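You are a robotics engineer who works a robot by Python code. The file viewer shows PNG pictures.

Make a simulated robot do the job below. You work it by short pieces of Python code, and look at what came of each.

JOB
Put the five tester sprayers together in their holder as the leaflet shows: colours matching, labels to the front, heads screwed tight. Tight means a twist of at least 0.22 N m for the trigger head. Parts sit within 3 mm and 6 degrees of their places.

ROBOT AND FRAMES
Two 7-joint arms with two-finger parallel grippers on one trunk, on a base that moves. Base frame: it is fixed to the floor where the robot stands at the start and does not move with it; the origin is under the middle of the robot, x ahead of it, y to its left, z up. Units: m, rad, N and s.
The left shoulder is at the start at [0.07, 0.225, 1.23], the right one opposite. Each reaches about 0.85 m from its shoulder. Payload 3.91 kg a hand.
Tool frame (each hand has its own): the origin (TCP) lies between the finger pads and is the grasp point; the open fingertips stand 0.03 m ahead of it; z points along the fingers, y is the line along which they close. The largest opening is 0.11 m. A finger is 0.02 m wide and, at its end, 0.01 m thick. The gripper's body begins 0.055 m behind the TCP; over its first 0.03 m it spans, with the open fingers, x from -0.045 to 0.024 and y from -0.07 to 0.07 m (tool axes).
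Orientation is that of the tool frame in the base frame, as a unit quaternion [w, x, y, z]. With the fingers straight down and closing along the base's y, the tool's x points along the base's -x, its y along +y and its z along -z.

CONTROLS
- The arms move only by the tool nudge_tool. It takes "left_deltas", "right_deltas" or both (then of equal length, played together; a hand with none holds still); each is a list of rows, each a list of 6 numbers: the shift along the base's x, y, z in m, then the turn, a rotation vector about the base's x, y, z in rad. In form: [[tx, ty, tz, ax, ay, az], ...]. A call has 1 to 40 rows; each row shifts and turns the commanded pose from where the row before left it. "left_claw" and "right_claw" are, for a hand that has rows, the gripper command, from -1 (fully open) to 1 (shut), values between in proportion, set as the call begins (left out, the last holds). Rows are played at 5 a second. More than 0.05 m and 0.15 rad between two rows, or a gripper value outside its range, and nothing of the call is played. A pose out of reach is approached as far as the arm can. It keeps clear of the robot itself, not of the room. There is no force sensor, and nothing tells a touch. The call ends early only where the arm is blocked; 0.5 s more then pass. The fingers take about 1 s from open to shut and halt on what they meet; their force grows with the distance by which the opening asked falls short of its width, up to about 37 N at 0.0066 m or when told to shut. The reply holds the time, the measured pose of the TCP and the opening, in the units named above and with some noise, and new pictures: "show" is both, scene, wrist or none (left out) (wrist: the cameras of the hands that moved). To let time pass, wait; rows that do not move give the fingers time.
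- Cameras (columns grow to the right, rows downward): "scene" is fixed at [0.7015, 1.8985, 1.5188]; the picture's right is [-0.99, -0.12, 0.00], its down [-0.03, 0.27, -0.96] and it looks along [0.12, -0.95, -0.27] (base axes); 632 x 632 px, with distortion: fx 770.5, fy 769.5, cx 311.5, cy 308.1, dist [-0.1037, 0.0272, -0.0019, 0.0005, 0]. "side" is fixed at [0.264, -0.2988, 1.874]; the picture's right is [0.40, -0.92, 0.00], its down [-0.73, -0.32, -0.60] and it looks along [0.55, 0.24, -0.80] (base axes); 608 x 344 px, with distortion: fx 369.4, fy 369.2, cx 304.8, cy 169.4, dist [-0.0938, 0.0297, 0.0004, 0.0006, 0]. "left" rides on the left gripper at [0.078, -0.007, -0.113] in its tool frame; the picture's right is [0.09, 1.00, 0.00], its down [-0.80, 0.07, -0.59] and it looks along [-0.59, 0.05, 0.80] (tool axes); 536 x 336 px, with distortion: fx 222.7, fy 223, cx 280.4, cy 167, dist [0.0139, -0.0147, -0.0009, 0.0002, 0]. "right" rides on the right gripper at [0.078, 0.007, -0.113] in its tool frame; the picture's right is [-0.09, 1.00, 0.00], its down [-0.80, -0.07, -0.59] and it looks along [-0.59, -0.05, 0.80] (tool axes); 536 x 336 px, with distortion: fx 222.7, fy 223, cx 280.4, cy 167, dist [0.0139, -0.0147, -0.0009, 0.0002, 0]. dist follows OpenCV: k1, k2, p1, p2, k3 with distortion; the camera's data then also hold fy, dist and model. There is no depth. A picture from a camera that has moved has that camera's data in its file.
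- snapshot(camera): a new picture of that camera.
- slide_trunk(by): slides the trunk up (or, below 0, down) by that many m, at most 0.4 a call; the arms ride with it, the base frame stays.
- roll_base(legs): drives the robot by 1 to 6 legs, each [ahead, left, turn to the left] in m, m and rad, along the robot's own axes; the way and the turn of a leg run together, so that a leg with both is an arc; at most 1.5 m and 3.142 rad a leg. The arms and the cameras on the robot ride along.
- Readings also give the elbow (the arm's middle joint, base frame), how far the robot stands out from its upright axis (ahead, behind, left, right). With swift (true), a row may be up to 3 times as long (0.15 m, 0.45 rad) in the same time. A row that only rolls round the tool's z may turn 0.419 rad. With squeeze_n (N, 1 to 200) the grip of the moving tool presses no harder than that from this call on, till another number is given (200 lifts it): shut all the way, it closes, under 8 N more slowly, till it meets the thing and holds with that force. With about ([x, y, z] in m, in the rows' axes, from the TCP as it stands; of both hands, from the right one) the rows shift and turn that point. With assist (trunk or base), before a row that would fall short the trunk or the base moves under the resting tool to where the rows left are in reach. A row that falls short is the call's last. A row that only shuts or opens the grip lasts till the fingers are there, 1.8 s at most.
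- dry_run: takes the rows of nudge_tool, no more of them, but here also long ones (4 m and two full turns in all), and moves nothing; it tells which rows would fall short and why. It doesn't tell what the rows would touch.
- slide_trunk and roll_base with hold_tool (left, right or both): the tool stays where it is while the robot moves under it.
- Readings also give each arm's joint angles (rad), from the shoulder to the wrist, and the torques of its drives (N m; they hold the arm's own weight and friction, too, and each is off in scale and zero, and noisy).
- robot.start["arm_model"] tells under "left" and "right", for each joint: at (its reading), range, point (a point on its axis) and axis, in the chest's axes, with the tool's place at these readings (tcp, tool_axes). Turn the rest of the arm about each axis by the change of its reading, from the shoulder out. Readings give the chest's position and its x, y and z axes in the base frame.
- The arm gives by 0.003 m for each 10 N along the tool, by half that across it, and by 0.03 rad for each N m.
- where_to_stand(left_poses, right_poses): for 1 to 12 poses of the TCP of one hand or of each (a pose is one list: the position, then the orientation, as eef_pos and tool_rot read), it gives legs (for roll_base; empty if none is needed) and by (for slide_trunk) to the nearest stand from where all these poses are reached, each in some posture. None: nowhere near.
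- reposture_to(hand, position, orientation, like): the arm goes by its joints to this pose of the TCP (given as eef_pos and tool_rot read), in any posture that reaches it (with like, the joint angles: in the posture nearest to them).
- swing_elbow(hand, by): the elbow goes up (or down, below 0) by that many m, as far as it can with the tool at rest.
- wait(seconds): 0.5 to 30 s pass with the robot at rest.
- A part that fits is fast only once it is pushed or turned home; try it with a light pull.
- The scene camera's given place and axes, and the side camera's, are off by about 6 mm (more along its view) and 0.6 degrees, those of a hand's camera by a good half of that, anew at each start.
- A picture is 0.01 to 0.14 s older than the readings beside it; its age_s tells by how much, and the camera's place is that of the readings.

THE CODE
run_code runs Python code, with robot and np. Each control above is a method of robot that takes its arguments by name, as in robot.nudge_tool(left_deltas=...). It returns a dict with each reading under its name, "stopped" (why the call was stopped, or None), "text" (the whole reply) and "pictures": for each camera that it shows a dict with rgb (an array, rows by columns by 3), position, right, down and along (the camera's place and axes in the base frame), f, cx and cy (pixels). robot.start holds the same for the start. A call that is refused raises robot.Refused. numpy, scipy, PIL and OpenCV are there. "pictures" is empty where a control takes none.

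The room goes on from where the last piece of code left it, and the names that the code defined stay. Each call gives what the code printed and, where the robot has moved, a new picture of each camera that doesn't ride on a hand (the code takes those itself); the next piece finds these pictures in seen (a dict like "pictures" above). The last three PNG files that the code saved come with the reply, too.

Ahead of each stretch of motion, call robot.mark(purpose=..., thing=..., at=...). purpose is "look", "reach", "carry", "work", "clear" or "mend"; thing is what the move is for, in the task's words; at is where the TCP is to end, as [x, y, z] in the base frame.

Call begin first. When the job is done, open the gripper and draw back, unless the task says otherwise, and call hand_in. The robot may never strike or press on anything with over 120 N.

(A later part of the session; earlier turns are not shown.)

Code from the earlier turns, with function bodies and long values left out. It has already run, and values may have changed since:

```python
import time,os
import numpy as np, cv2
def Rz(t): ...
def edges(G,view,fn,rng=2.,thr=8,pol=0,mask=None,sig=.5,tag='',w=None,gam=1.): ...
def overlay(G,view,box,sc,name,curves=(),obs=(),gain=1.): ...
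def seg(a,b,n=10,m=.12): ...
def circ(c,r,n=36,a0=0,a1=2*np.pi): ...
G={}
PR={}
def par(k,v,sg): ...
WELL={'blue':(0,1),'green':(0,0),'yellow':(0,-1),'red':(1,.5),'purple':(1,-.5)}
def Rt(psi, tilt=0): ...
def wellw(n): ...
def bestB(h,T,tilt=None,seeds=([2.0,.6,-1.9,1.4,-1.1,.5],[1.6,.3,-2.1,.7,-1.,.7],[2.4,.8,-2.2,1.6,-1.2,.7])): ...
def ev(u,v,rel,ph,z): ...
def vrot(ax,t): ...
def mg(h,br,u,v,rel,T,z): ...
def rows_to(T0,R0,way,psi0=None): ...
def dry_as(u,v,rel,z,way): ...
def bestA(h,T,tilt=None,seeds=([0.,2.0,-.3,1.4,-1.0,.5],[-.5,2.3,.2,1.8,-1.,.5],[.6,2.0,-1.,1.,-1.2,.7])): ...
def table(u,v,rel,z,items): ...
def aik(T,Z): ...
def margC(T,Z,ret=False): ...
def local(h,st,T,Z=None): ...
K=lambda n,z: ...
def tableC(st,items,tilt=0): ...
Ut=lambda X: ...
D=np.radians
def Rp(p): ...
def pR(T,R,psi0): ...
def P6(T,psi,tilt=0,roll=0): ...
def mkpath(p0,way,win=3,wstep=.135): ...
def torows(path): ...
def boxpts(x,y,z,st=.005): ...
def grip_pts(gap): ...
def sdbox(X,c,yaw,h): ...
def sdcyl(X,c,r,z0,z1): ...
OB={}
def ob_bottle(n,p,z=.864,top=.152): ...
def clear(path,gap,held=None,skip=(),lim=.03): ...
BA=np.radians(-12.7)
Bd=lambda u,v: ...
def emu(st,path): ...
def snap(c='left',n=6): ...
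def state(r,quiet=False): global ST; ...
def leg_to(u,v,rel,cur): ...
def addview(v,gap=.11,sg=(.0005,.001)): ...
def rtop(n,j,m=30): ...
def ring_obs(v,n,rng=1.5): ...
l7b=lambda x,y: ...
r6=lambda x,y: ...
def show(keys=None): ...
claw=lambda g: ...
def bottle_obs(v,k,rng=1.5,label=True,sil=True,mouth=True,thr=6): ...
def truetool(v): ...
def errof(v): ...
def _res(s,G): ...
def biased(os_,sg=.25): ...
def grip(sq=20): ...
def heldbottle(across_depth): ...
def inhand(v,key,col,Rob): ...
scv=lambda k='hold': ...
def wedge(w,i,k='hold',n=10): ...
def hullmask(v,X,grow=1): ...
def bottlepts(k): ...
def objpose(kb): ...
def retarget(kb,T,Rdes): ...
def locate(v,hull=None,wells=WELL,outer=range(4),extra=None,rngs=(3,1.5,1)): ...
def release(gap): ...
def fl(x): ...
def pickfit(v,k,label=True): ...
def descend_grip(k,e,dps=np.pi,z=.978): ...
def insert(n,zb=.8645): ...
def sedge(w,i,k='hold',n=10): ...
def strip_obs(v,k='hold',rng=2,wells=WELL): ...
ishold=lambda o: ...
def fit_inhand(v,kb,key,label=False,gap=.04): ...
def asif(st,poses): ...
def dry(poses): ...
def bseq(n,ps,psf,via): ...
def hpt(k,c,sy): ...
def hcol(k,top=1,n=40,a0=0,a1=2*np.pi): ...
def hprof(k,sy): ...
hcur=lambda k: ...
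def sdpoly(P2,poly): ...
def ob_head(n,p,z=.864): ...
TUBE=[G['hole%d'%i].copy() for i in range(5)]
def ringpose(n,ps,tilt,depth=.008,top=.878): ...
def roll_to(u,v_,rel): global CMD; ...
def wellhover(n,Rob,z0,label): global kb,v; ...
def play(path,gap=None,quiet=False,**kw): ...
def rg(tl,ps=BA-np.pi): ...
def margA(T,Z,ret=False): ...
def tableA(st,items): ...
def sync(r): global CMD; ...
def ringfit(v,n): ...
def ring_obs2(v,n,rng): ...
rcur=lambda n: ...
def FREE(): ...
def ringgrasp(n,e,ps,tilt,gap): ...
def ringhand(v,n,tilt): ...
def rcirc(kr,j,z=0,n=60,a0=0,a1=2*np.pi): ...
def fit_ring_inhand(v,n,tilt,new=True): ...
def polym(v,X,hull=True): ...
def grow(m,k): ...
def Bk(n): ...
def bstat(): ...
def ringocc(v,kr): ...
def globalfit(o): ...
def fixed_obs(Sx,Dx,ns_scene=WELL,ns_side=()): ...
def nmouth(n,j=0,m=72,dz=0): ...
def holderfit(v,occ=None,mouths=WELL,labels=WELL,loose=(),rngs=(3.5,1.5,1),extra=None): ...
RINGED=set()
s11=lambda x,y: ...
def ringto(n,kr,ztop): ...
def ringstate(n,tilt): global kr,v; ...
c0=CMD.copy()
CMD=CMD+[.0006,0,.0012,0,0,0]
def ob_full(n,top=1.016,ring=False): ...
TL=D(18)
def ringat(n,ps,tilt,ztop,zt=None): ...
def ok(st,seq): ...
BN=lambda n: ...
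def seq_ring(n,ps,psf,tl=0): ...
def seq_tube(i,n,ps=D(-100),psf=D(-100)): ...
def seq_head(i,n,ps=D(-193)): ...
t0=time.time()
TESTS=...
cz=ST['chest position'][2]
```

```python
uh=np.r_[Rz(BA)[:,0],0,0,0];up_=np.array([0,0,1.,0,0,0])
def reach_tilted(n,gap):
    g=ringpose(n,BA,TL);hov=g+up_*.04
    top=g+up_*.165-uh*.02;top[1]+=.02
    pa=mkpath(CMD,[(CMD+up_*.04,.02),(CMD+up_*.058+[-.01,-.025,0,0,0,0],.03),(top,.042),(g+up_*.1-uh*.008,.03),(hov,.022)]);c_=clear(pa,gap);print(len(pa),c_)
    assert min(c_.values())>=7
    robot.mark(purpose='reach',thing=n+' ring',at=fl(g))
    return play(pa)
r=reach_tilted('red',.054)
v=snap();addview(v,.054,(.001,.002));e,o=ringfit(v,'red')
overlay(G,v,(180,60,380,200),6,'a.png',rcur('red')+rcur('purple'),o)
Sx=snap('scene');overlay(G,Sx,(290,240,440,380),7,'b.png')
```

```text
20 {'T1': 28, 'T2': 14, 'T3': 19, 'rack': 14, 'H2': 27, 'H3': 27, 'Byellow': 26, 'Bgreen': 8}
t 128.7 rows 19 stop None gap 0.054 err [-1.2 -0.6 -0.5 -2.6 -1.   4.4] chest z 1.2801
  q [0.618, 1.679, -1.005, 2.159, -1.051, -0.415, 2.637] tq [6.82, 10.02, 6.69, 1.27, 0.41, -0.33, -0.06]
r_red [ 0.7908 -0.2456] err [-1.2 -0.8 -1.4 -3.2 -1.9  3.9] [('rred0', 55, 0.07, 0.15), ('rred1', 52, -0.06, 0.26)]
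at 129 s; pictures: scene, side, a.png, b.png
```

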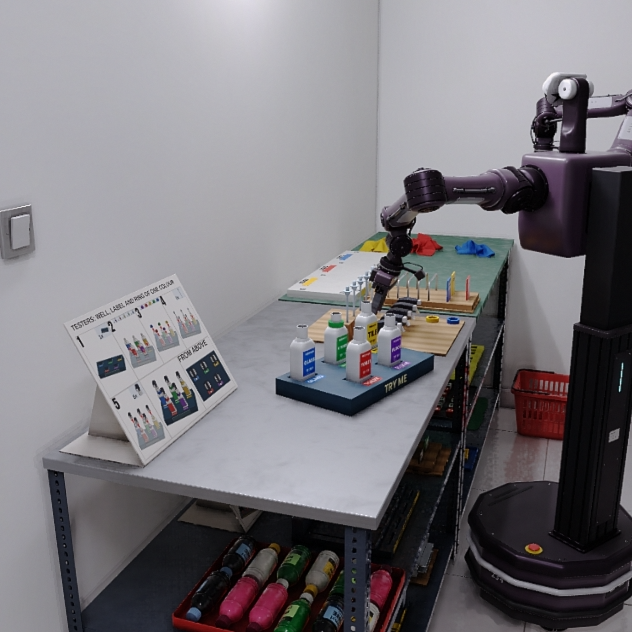

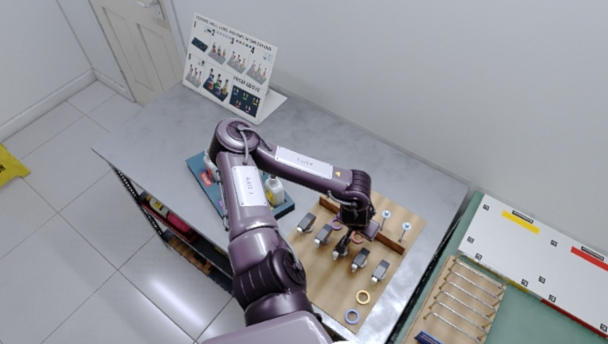

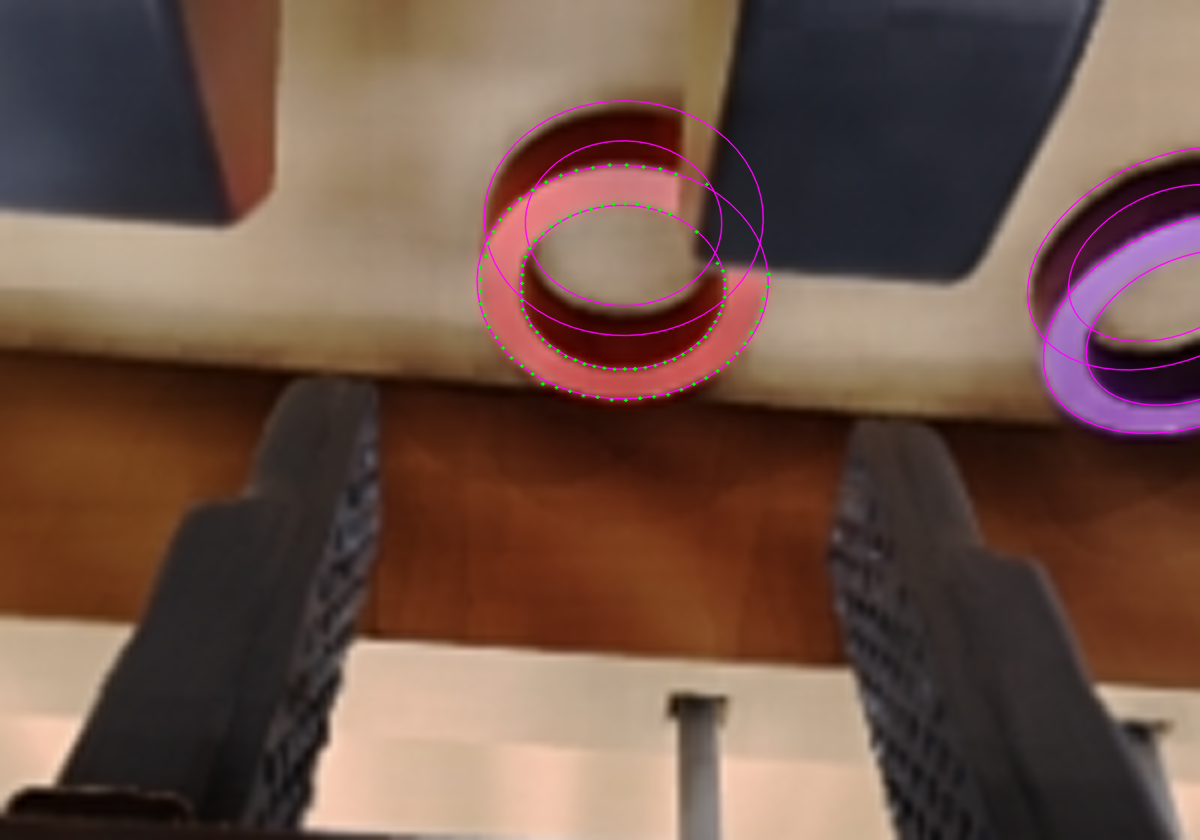

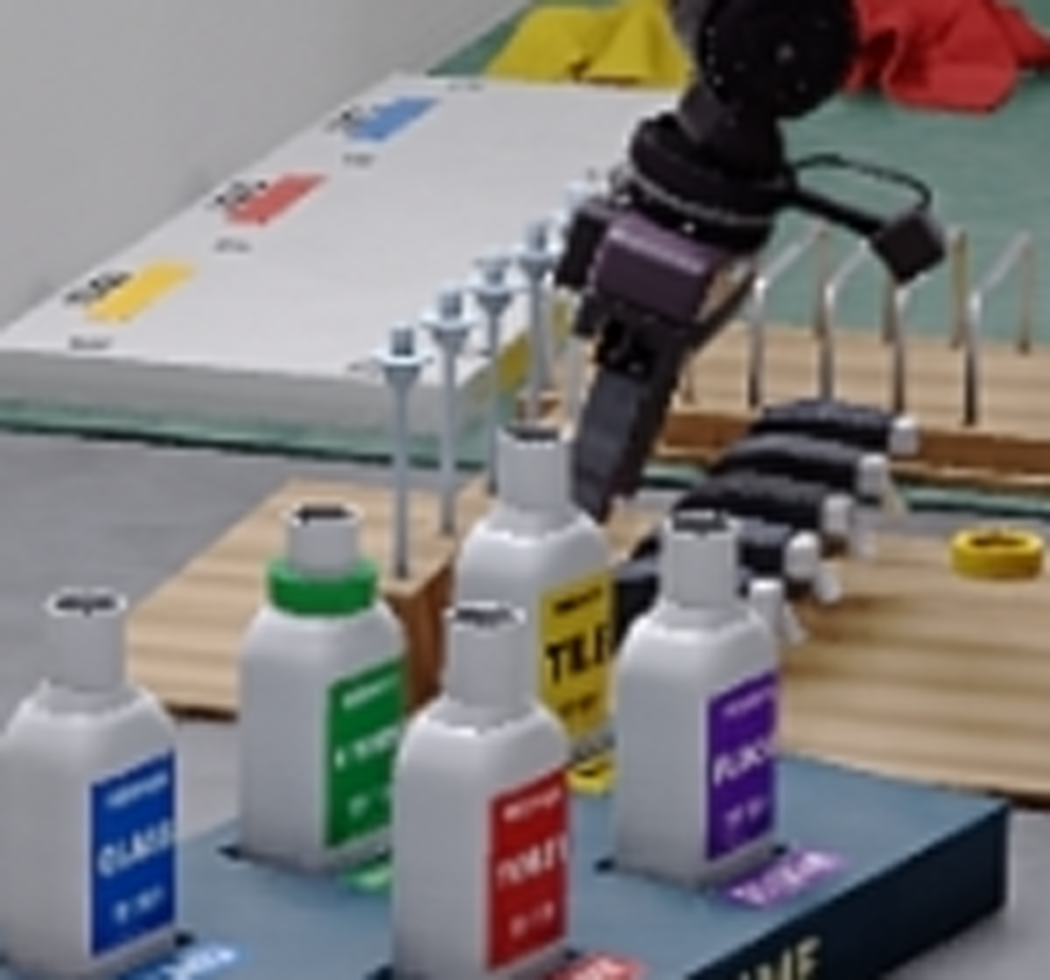

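```python
OB['board']=lambda X:X[...,2]-.8653
RTOP=G['bz'][0]+G['ring'][2]
def ringgrasp(n,e,ps,tilt,gap,depth):
    g=ringpose(n,ps,tilt,depth,RTOP)
    print(clear(np.array([g+up_*.02,g]),gap));g=g-e*[1,1,.7,.5,.5,.5]
    r=play(mkpath(CMD,[(g+up_*.02,.02),(g,.012)]),gap);r=grip(15)
    v=snap();addview(v,ST['left_finger_gap'],(.001,.002));key='ir_'+n
    par(key,[0,0,.03-depth/np.cos(tilt),0,0,0],[.0015,.0005,.0007,.004,.006,1e-4]);kr,oi=fit_ring_inhand(v,n,tilt,False)
    PR[key]=(G[key].copy(),np.array([.001,.0003,.0003,.003,.004,1e-4]));return v,kr,oi
v,kr,oi=ringgrasp('red',e,BA,TL,.054,.0065)
overlay(G,v,(220,95,345,200),6,'b.png',[rcirc(kr,0),rcirc(kr,1),rcirc(kr,0,-.012),rcirc(kr,1,-.012)],oi)
assert abs(ST['left_finger_gap']-.037)<.002
def heldr(n,tilt):
    return (np.vstack([circ([0,0,z],.019,24) for z in(0,-.012)])@(Rt(0,tilt).T).T)+G['ir_'+n][:3]
def ringhover(n,tilt):
    global v,kr
    v=snap();addview(v,ST['left_finger_gap'],(.001,.002));kr,oi=fit_ring_inhand(v,n,tilt,False)
    o=holderfit(v,ringocc(v,kr),loose=(n,));Rr,tr=objpose(kr);print('ring-neck',(tr[:2]-G['B_'+n][:2])*1000,tr[2],'lean',Rr[:2,2]*1000);bstat()
    overlay(G,v,(100,0,460,210),4,'a.png',[rcirc(kr,0),rcirc(kr,1)]+[nmouth(m) for m in WELL]+scv(),o+oi);return o
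psf=D(-5);hov=ringat('red',psf,TL,1.016+.012+.014,G['ir_red'][2])
pa=mkpath(CMD,[(CMD+up_*.04,.02),(CMD+up_*.1-uh*.008,.03),(CMD+up_*.172-uh*.025+[0,.04,0,0,0,0],.035),(hov+up_*.012+[-.005,-.02,0,0,0,0],.045),(hov,.018)]);c_=clear(pa,.038,heldr('red',TL));print(len(pa),c_)
assert min(x for k_,x in c_.items() if 'board' not in k_)>=7
robot.mark(purpose='carry',thing='red ring',at=fl(hov-up_*.044))
r=play(pa);o=ringhover('red',TL)
```

```text
{'T2': 12, 'T3': 18, 'rack': 15, 'H1': 17, 'H2': 13, 'H3': 14, 'board': 1}
t 130.0 rows 5 stop None gap 0.054 err [-1.  -1.5  0.7 -4.8 -1.6  5.8] chest z 1.2801
  q [0.559, 1.623, -1.059, 2.091, -0.939, -0.471, 2.573] tq [7.45, 10.36, 6.61, 1.62, 0.32, -0.29, -0.04]
gap 0.0371 t 131.6 [7.48, 9.83, 6.35, 2.07, 0.42, -0.09, -0.05]
ir_red [ 1.4  0.3 23.9  0.3 -2.5 -0. ] [0.3 0.1 0.5 3.5 4.  0.1] [('in', 45, 0.02, 0.3), ('of', 16, -0.11, 0.07), ('ob', 18, 0.01, 0.1)]
21 {'T1': 28, 'T2': 11, 'T3': 18, 'rack': 14, 'H1': 19, 'H2': 15, 'H3': 15, 'board': 2, 'Byellow': 27, 'Bred': 18, '*T2': 20, '*rack': 9, '*H2': 17, '*board': 0, '*Byellow': 23, '*Bred': 14}
t 135.9 rows 20 stop None gap 0.0371 err [-0.   0.6 -0.8 -3.1 -3.7  1.7] chest z 1.2792
  q [1.34, 2.428, -1.538, 1.267, -1.206, 0.309, 1.253] tq [-7.73, 4.38, 7.99, -1.43, 0.72, -0.02, -0.01]
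ir_red [ 1.3  0.3 24.1 -3.3  2.4  0. ] [0.1 0.1 0.2 2.7 2.7 0.1] [('in', 53, 0.04, 0.35), ('of', 18, -0.03, 0.07), ('ob', 24, -0.12, 0.32)]
view left44 n 374 rms 0.29 corr [-1.9 -0.9 -0.2  0.   0.4  1.2] err [-0.9 -1.6 -0.7 -3.5 -2.5  0.3] [('blue', 4, 0.02), ('green', 72, 0.11), ('yellow', 31, 0.11), ('purple', 60, 0.24)]
ring-neck [-0.4147  0.0323] 1.0407307490819342 lean [ 4.5995 -3.8195]
{'blue': ([-0.2, -1.1], 2.3), 'green': ([-1.1, 0.3], 0.5), 'yellow': ([-0.8, 1.0], 0.9), 'red': ([-0.4, -1.6], 0.5), 'purple': ([-0.6, 0.2], -0.2)}
at 136 s; pictures: scene, side, b.png, a.png
```

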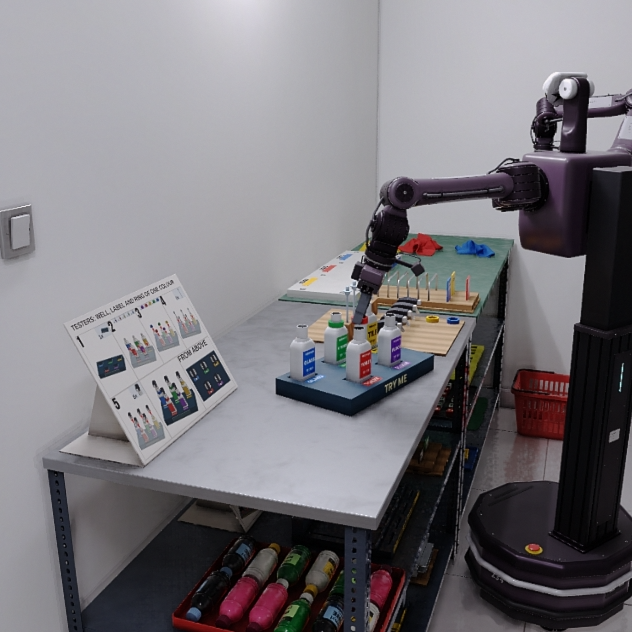

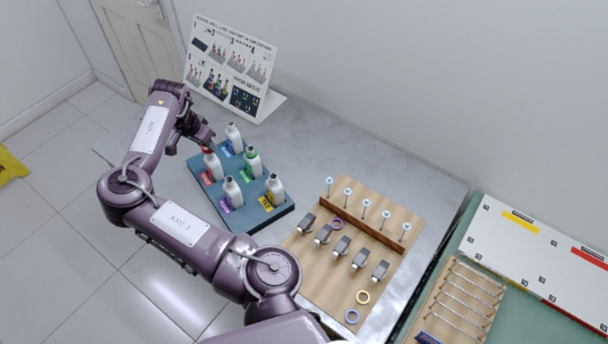

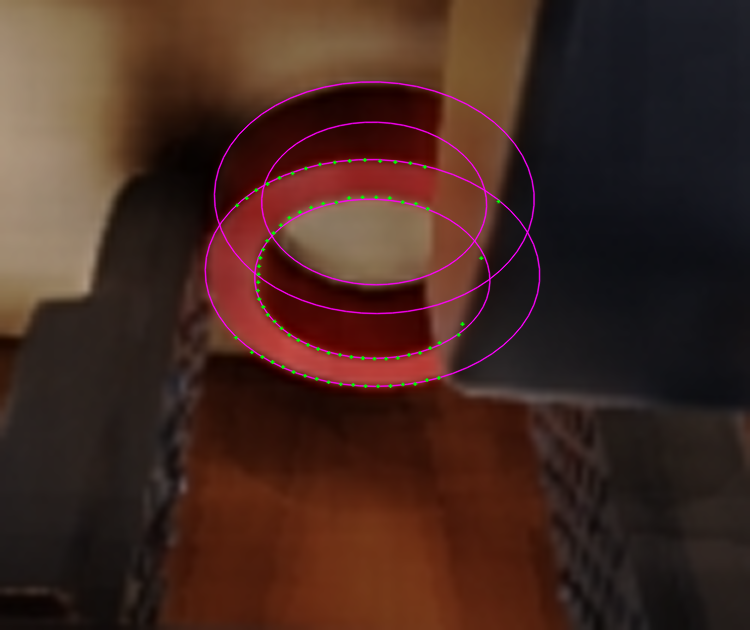

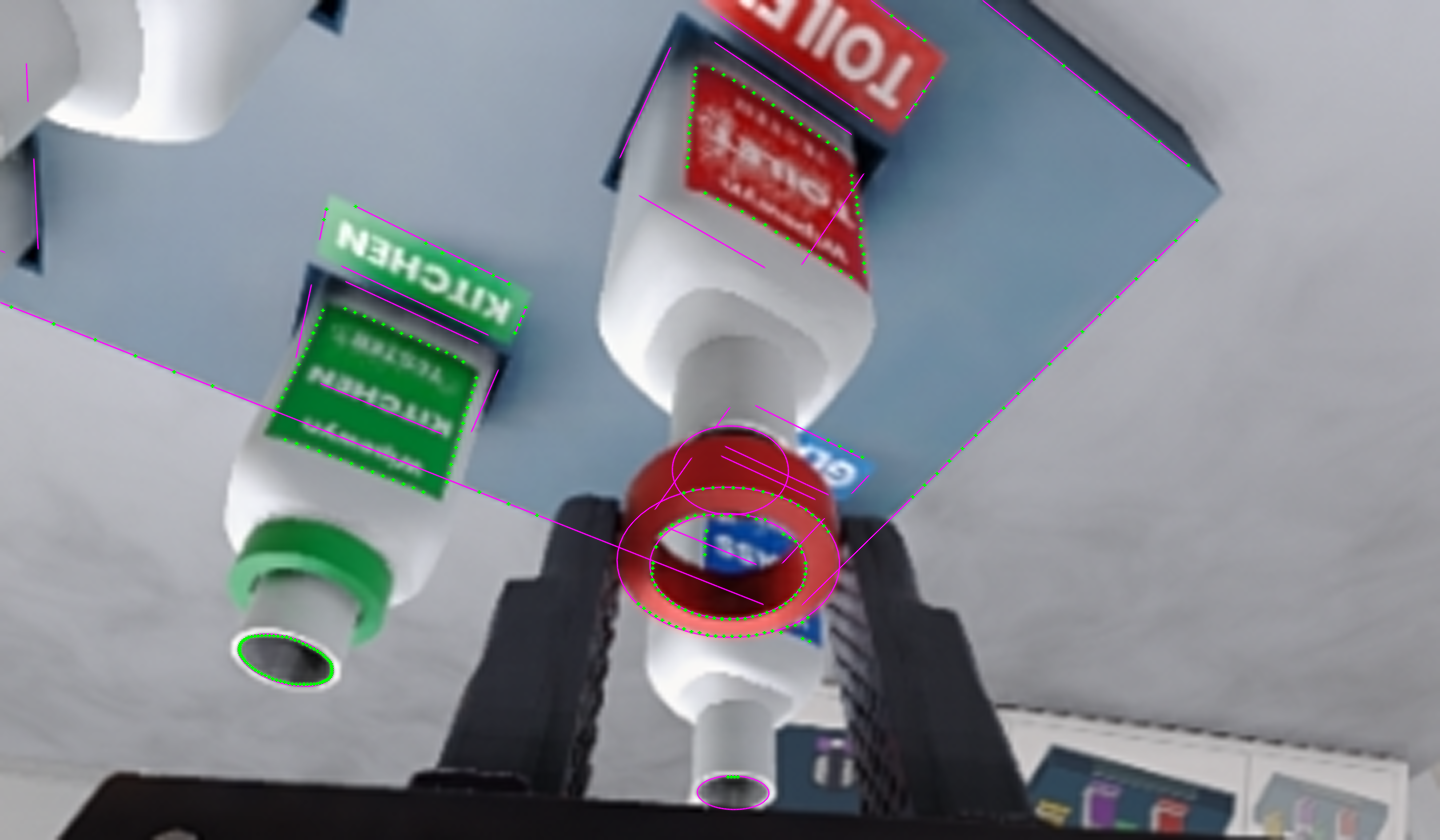

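```python
def nsil(n,v,side,z0,z1,m=8):
    def fn(G):
        c=G['B_'+n][:2];e=c-v.pose(G)[1][:2];L=np.linalg.norm(e);rr=G['neck'][1];an=np.arctan2(e[1],e[0])+side*np.arcsin(rr/L);q=c+side*rr*np.array([-np.sin(an),np.cos(an)])
        return seg([*q,z0],[*q,z1],m,0)
    return fn
os_=sum([edges(G,v,nsil('red',v,sd,.992,1.006),rng=2,thr=5,sig=.3) for sd in(-1,1)],[]);print([(len(x.uv),x.res(G).mean()) for x in os_])
G['B_red'][:2]=wellw('red')[:2]+Rz(G['hold'][2])[:2,:2]@[-.0003,-.0008];print([(len(x.uv),x.res(G).mean()) for x in os_])
r=play(mkpath(CMD,[(ringto('red',kr,G['ntop'][0]+.012+.0028),.007)]))
o=ringhover('red',TL)
overlay(G,v,(230,60,335,185),8,'b.png',[rcirc(kr,0),rcirc(kr,0,-.012),nmouth('red'),nmouth('red',1),nmouth('red',1,72,-.03)],o,gain=1.3)
```

```text
[(8, np.float64(-0.5663524381525349)), (7, np.float64(-0.47504165875060655))]
[(8, np.float64(0.28684635214167015)), (7, np.float64(0.24942177592834883))]
t 137.0 rows 4 stop None gap 0.0371 err [ 0.5 -0.2  0.7 -2.1 -3.3  2.2] chest z 1.2792
  q [1.358, 2.423, -1.562, 1.262, -1.19, 0.3, 1.253] tq [-7.3, 3.25, 7.85, -2.27, 0.81, 0.18, -0.04]
ir_red [ 1.3  0.4 24.1 -2.1  0.7  0. ] [0.1 0.1 0.2 2.7 2.7 0.1] [('in', 55, 0.06, 0.31), ('of', 19, -0.08, 0.1), ('ob', 23, -0.14, 0.19)]
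view left45 n 367 rms 0.34 corr [-0.9 -1.9 -0.3  1.   1.5  1.4] err [-1.2 -1.5  0.1 -1.9 -0.7  0.6] [('green', 72, 0.15), ('yellow', 12, 0.16), ('red', 15, 0.37), ('purple', 72, 0.16)]
ring-neck [-0.1344  0.8319] 1.0315793245344922 lean [ 1.2049 -2.6192]
{'blue': ([-0.1, -1.1], 2.2), 'green': ([-1.3, 0.2], 0.4), 'yellow': ([-0.9, 0.8], 0.8), 'red': ([-0.1, -1.4], 0.7), 'purple': ([-1.1, 0.1], -0.2)}
at 137 s; pictures: scene, side, a.png, b.png
```

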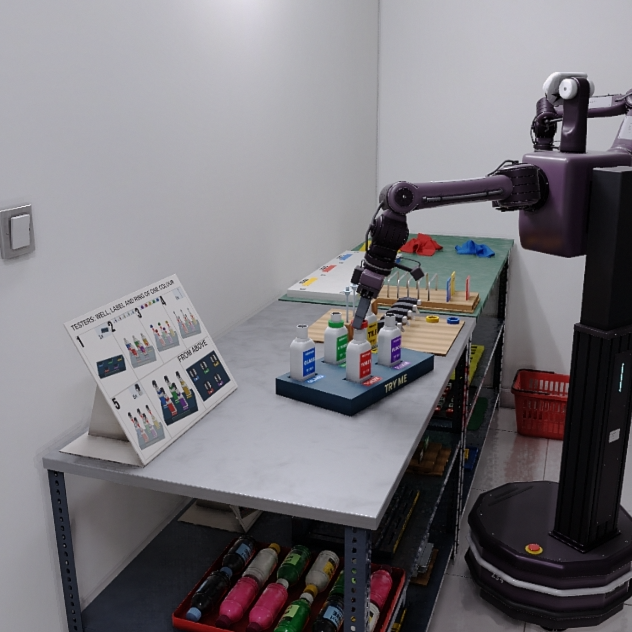

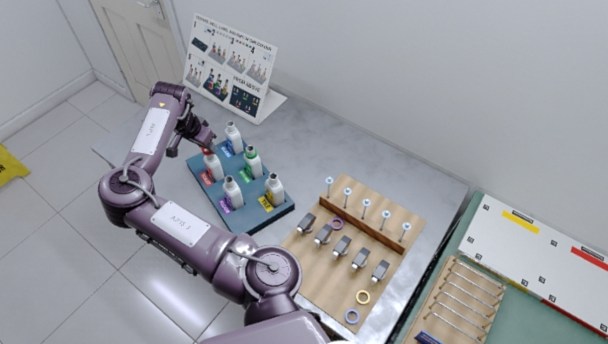

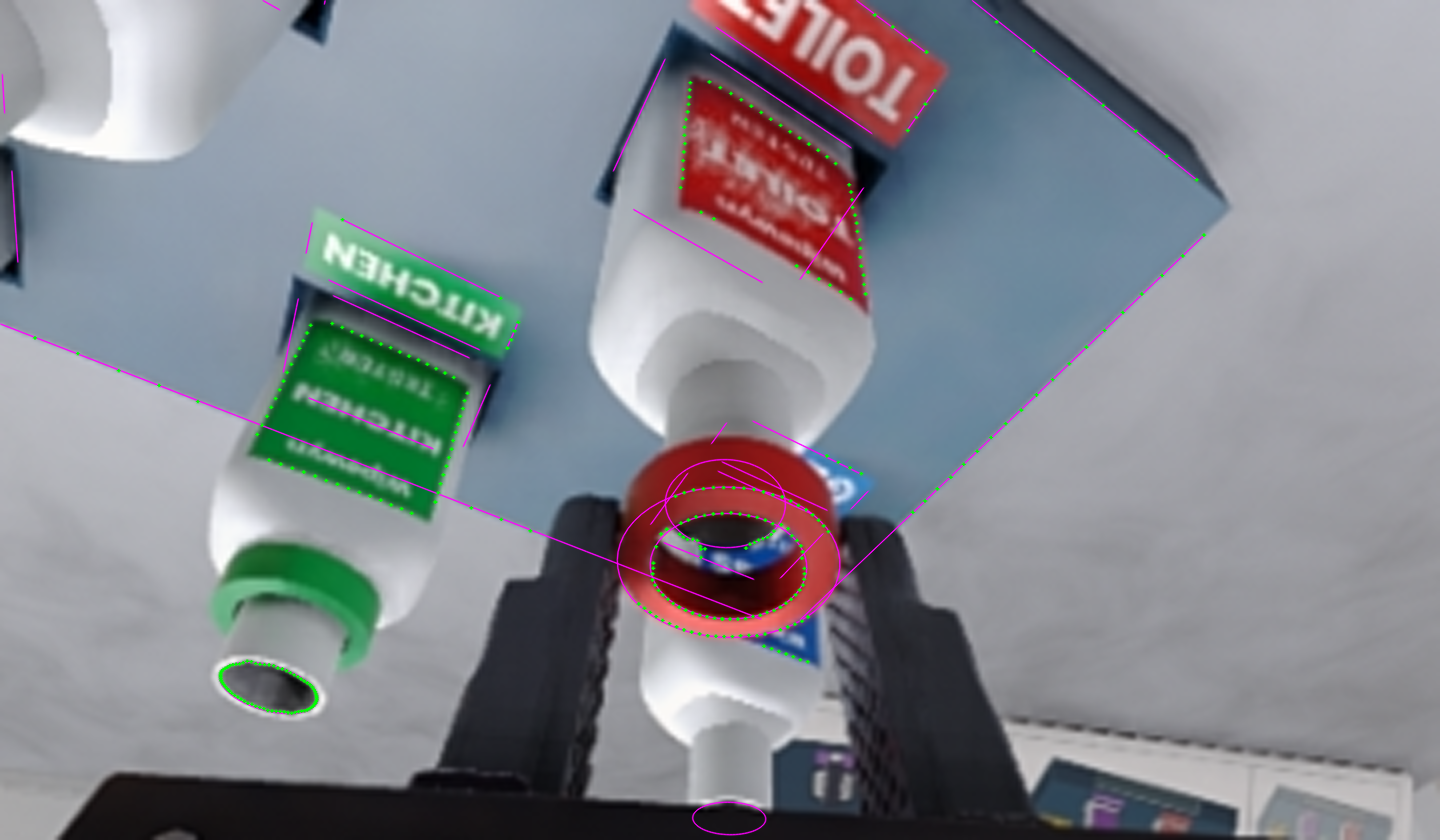

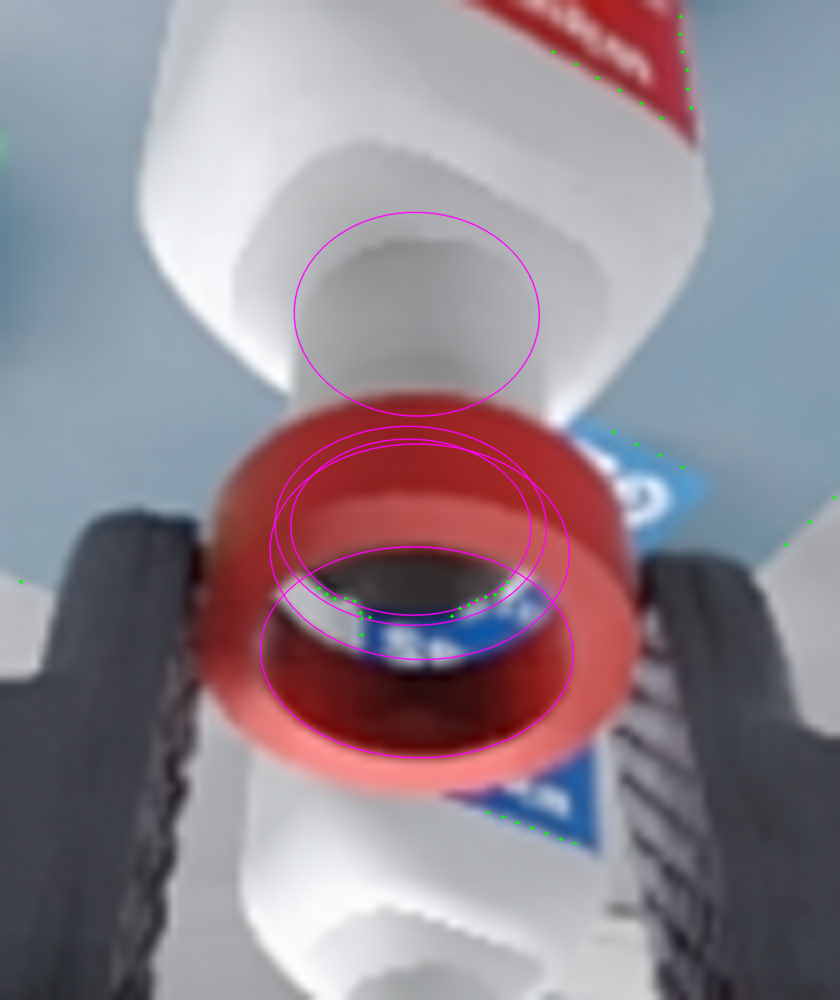

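```python
def ringdown(n,tilt,gain=.7):
    t_=ringto(n,kr,.9965);t_[:2]=CMD[:2]+gain*(t_[:2]-CMD[:2]);top=t_.copy();top[2]=CMD[2]-.003
    r=play(mkpath(CMD,[(top,.004),(t_+up_*.022,.005),(t_+up_*.005,.009),(t_,.004)]))
    ringstate(n,tilt);z=objpose(kr)[1][2]
    overlay(G,v,(230,75,335,200),6,'b.png',[rcirc(kr,0),rcirc(kr,1),nmouth(n),nmouth(n,1)],gain=1.3);return z
z=ringdown('red',TL);assert z<.9995
robot.mark(purpose='clear',thing='red ring',at=fl(CMD+up_*.05))
release(.054);RINGED.add('red');ob_full('red',ring=True)
r=reach_tilted('purple',.054)
v=snap();addview(v,.054,(.001,.002));e,o=ringfit(v,'purple')
overlay(G,v,(180,60,380,200),5,'a.png',rcur('purple'),o)
```

```text
t 138.9 rows 8 stop None gap 0.0371 err [-0.7 -1.3  0.1 -1.9 -3.6  1.1] chest z 1.2792
  q [1.422, 2.414, -1.655, 1.264, -1.127, 0.267, 1.251] tq [-7.43, 2.09, 7.45, -2.06, 0.63, 0.08, -0.01]
view left46 n 305 rms 0.26 corr [ 0.9 -0.1 -0.7 -0.1 -1.1 -1.4] err [-1.4 -1.7  1.  -2.3 -2.7  2.3] [('red', 72, 0.17), ('purple', 46, 0.16)]
ring-neck [ 0.0406 -0.0306] ring top 0.9973604897405786
open 0.0541 t 139.6
21 {'T0': 28, 'T1': 14, 'T2': 28, 'rack': 15, 'H0': 28, 'H1': 29, 'H2': 28, 'Byellow': 20, 'Bred': 7}
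t 144.1 rows 20 stop None gap 0.0541 err [-0.7 -1.4 -0.7  6.5 -1.2  1.8] chest z 1.278
  q [1.047, 1.899, -1.503, 2.147, -0.908, -0.328, 2.393] tq [3.67, 7.23, 6.51, 0.9, 0.62, -0.3, -0.08]
r_purple [ 0.8076 -0.1713] err [-0.5 -1.6 -0.9  6.7 -0.3  1.9] [('rpurple0', 42, 0.01, 0.19), ('rpurple1', 42, 0.0, 0.21)]
at 144 s; pictures: scene, side, b.png, a.png
```

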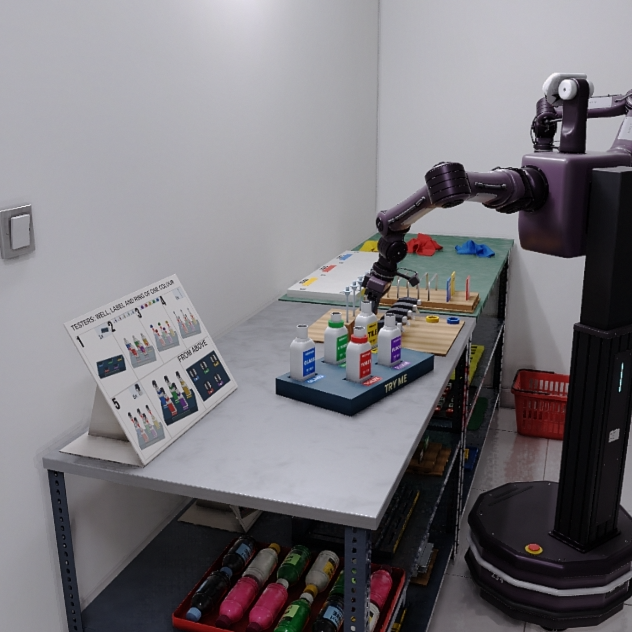

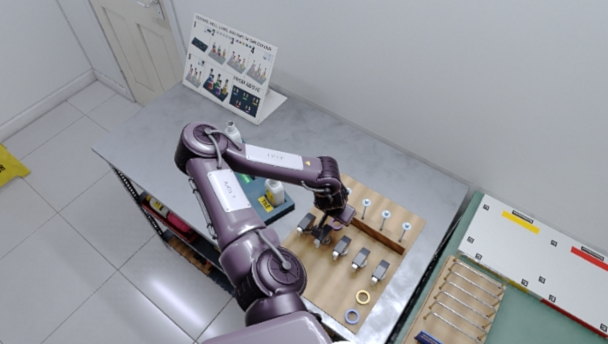

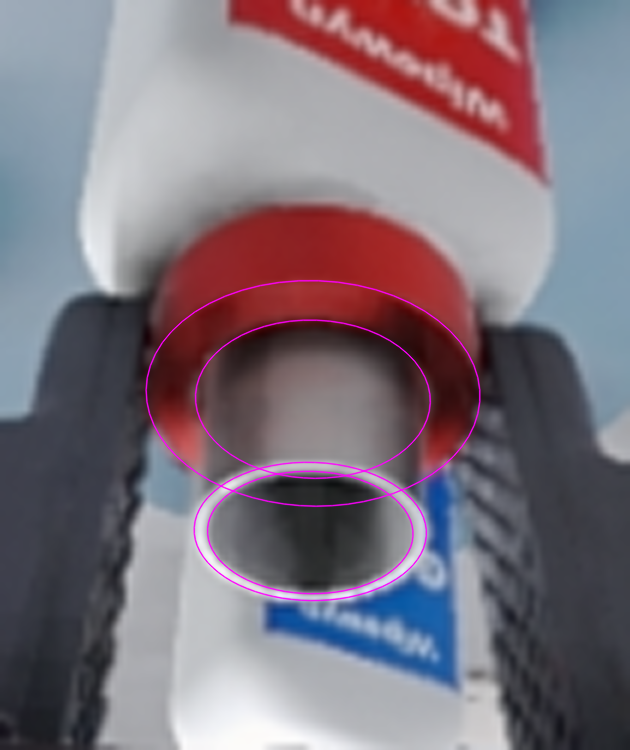

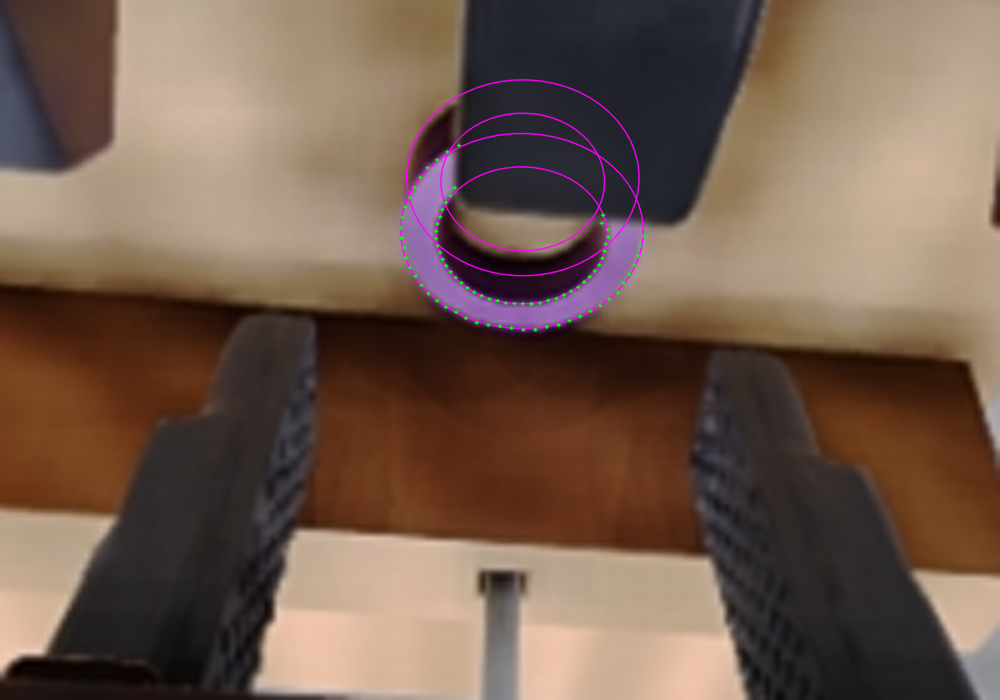

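```python
CMD=CMD+[-.0007,-.0014,0,0,0,0];e=errof(v)
v,kr,oi=ringgrasp('purple',e,BA,TL,.054,.0065)
assert abs(ST['left_finger_gap']-.037)<.002
par('ir_purple',[0.0005,0.0003,.0235,0,0,0],[.0015,.0004,.0006,.004,.006,1e-4])
pa=mkpath(CMD,[(CMD+up_*.04,.02),(CMD+up_*.1-uh*.008,.03),(CMD+up_*.175-uh*.018+[0,.03,0,0,0,0],.035)]);c_=clear(pa,.038,heldr('purple',TL));print(len(pa),c_)
assert min(x for k_,x in c_.items() if 'board' not in k_)>=7
robot.mark(purpose='carry',thing='purple ring',at=[*map(float,BN('purple')),1.02])
r=play(pa)
A2=(.22,-.137,-33)
cur=ST['robot x, y, heading'];B=Rz(D(-13.3))@[A2[0],A2[1],0];dth=D(-13.3+A2[2])-cur[2];end=CMD.copy();end[:3]=Rz(dth)@(CMD[:3]-[cur[0],cur[1],0])+B;end[3]+=dth
c_=clear(np.linspace(CMD,end,8),.038,heldr('purple',TL),lim=.05);print(end,c_);assert min(c_.values(),default=99)>20
r=roll_to(*A2)
v=snap();addview(v,ST['left_finger_gap'],(.001,.002));kr,oi=fit_ring_inhand(v,'purple',TL,False)
PR['ir_purple']=(G['ir_purple'].copy(),np.array([.001,.0003,.0003,.003,.004,1e-4]))
o=holderfit(v,ringocc(v,kr));bstat()
overlay(G,v,(60,0,536,260),3,'a.png',[rcirc(kr,0),rcirc(kr,1)]+[nmouth(m) for m in WELL]+scv(),o+oi)
```

```text
{'T0': 30, 'T1': 12, 'T2': 28, 'rack': 15, 'H0': 15, 'H1': 17, 'H2': 14, 'board': 1}
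t 145.3 rows 5 stop None gap 0.0541 err [-0.3  0.7  0.3  1.3 -2.8  2.9] chest z 1.278
  q [0.991, 1.838, -1.583, 2.084, -0.768, -0.365, 2.342] tq [4.42, 7.77, 6.2, 1.19, 0.61, -0.21, -0.07]
gap 0.0372 t 147.1 [4.83, 7.04, 6.45, 1.28, 0.44, -0.18, -0.05]
ir_purple [-1.  -1.1 22.6 -0.1 -1.5  0. ] [0.4 0.2 0.6 3.9 5.6 0.1] [('of', 2, 0.21, 0.16), ('ob', 19, 0.07, 0.54)]
10 {'T0': 29, 'T1': 12, 'T2': 28, 'rack': 15, 'H0': 18, 'H1': 14, 'H2': 18, 'board': 2, '*T1': 18, '*rack': 9, '*H1': 15, '*board': 0}
t 149.3 rows 9 stop None gap 0.0372 err [-0.5 -0.5  1.2  3.3 -0.7 -0.2] chest z 1.2801
  q [1.159, 2.185, -1.141, 2.311, -1.258, 0.0, 2.409] tq [2.0, 5.16, 6.3, -2.87, 0.6, -0.29, -0.06]
[ 0.7373 -0.0453  1.0749 -0.1861  0.3143 -0.001 ] {}
rolled None [ 0.1791 -0.192  -0.806 ] aim [ 0.1826 -0.1839] -0.8080874436733745 meas-pred [ 2.3  9.4  0.8  1.5 -0.7 -4.1]
ir_purple [ 0.4  0.4 23.5  0.6 -4.7 -0. ] [0.2 0.1 0.4 3.1 3.6 0.1] [('in', 60, 0.09, 0.21), ('of', 24, -0.14, 0.1), ('ob', 24, 0.04, 0.08)]
view left49 n 417 rms 0.26 corr [ 1.7 -0.3 -3.2  1.3  2.1  1.1] err [-1.1  6.   1.3  1.5  1.9 -3.7] [('blue', 61, 0.18), ('green', 72, 0.18), ('yellow', 72, 0.1), ('purple', 4, 0.27)]
{'blue': ([-0.0, -1.2], 2.1), 'green': ([-0.4, -0.3], 0.5), 'yellow': ([-0.1, -0.2], 0.9), 'red': ([-0.5, -1.4], 0.9), 'purple': ([0.0, 0.3], -0.2)}
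at 151 s; pictures: scene, side, a.png
```

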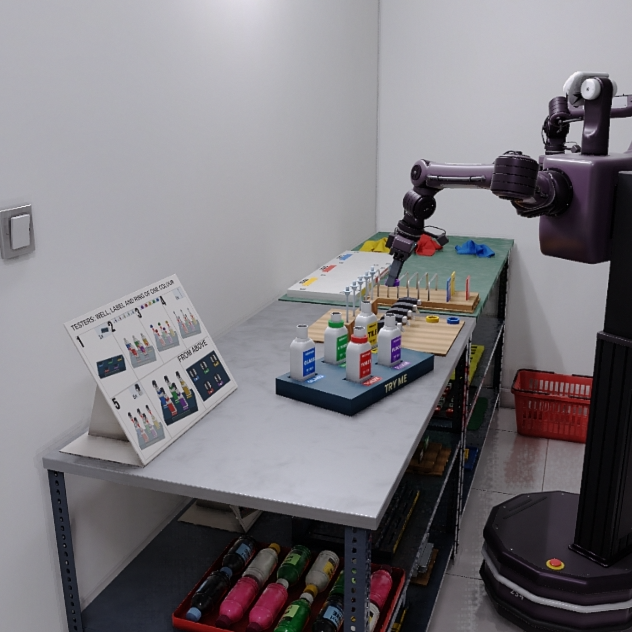

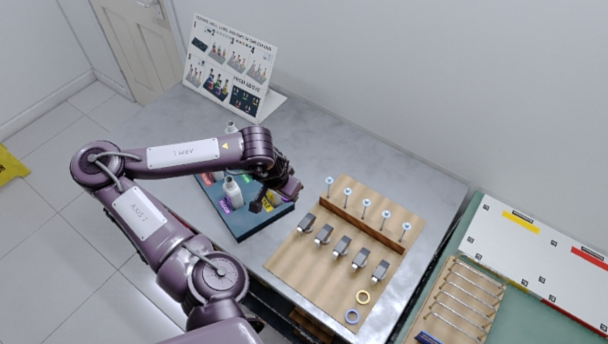

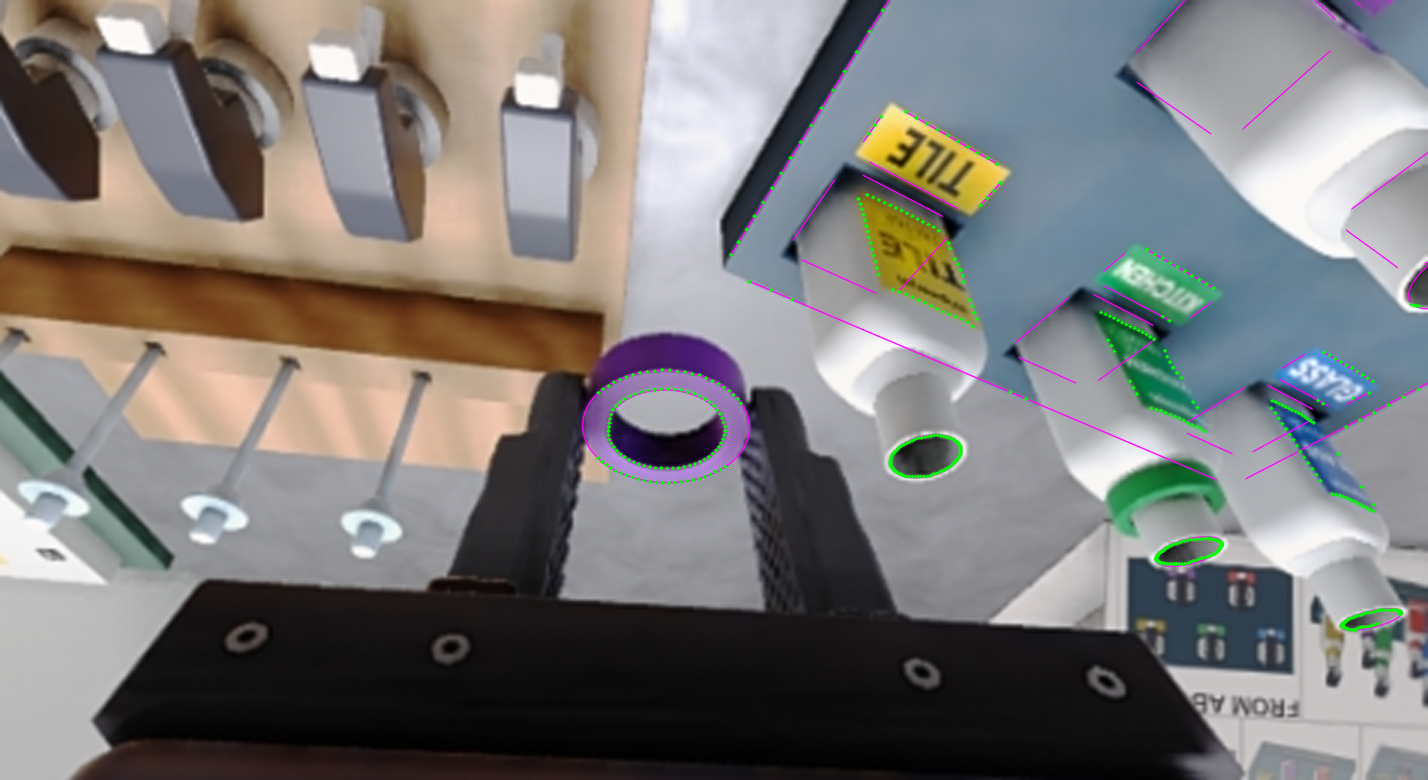

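```python
e=errof(v);CMD=CMD+e*[.8,.9,.6,.5,.5,.5]
def ringaim(n,psf,tilt,ztop):
    R=Rt(psf,tilt);return P6(np.r_[BN(n),ztop]-R@G['ir_'+n][:3],psf,tilt)
hov=ringaim('purple',BA,TL,1.016+.012+.0045)
pa=mkpath(CMD,[(hov+up_*.018+[0,-.015,0,0,0,0],.04),(hov+up_*.007,.015),(hov,.007)]);c_=clear(pa,.038,heldr('purple',TL));print(len(pa),c_)
assert min(c_.values())>=4
r=play(pa);o=ringhover('purple',TL)
overlay(G,v,(230,60,335,185),7,'b.png',[rcirc(kr,0),rcirc(kr,0,-.012),nmouth('purple'),nmouth('purple',1),nmouth('purple',1,72,-.025)],o,gain=1.3)
```

```text
10 {'Bpurple': 10, '*Bpurple': 8}
t 153.3 rows 9 stop None gap 0.0372 err [ 4.  -1.2 -0.1  6.9 -3.8  3.9] chest z 1.2782
  q [1.208, 2.531, -1.463, 1.998, -1.035, 0.18, 1.737] tq [-4.69, 4.32, 8.24, -2.44, 0.72, -0.1, -0.01]
ir_purple [ 0.3  0.4 23.6 -0.  -2.5  0. ] [0.1 0.  0.2 2.6 2.7 0.1] [('in', 55, 0.06, 0.2), ('of', 24, -0.07, 0.11), ('ob', 24, -0.05, 0.16)]
view left50 n 462 rms 0.26 corr [-0.7 -0.2 -0.3 -0.1  1.2  1. ] err [ 3.5 -2.4 -0.3  6.1 -3.9  1.2] [('yellow', 72, 0.11), ('red', 72, 0.14), ('purple', 11, 0.11)]
ring-neck [ 4.4315 -1.4747] 1.032069331588565 lean [ 1.0516 -1.421 ]
{'blue': ([-0.1, -1.2], 1.9), 'green': ([-0.4, -0.3], 0.5), 'yellow': ([-0.6, 0.4], 0.6), 'red': ([-0.5, -1.5], 1.3), 'purple': ([-0.3, -1.0], 1.0)}
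at 153 s; pictures: scene, side, a.png, b.png
```

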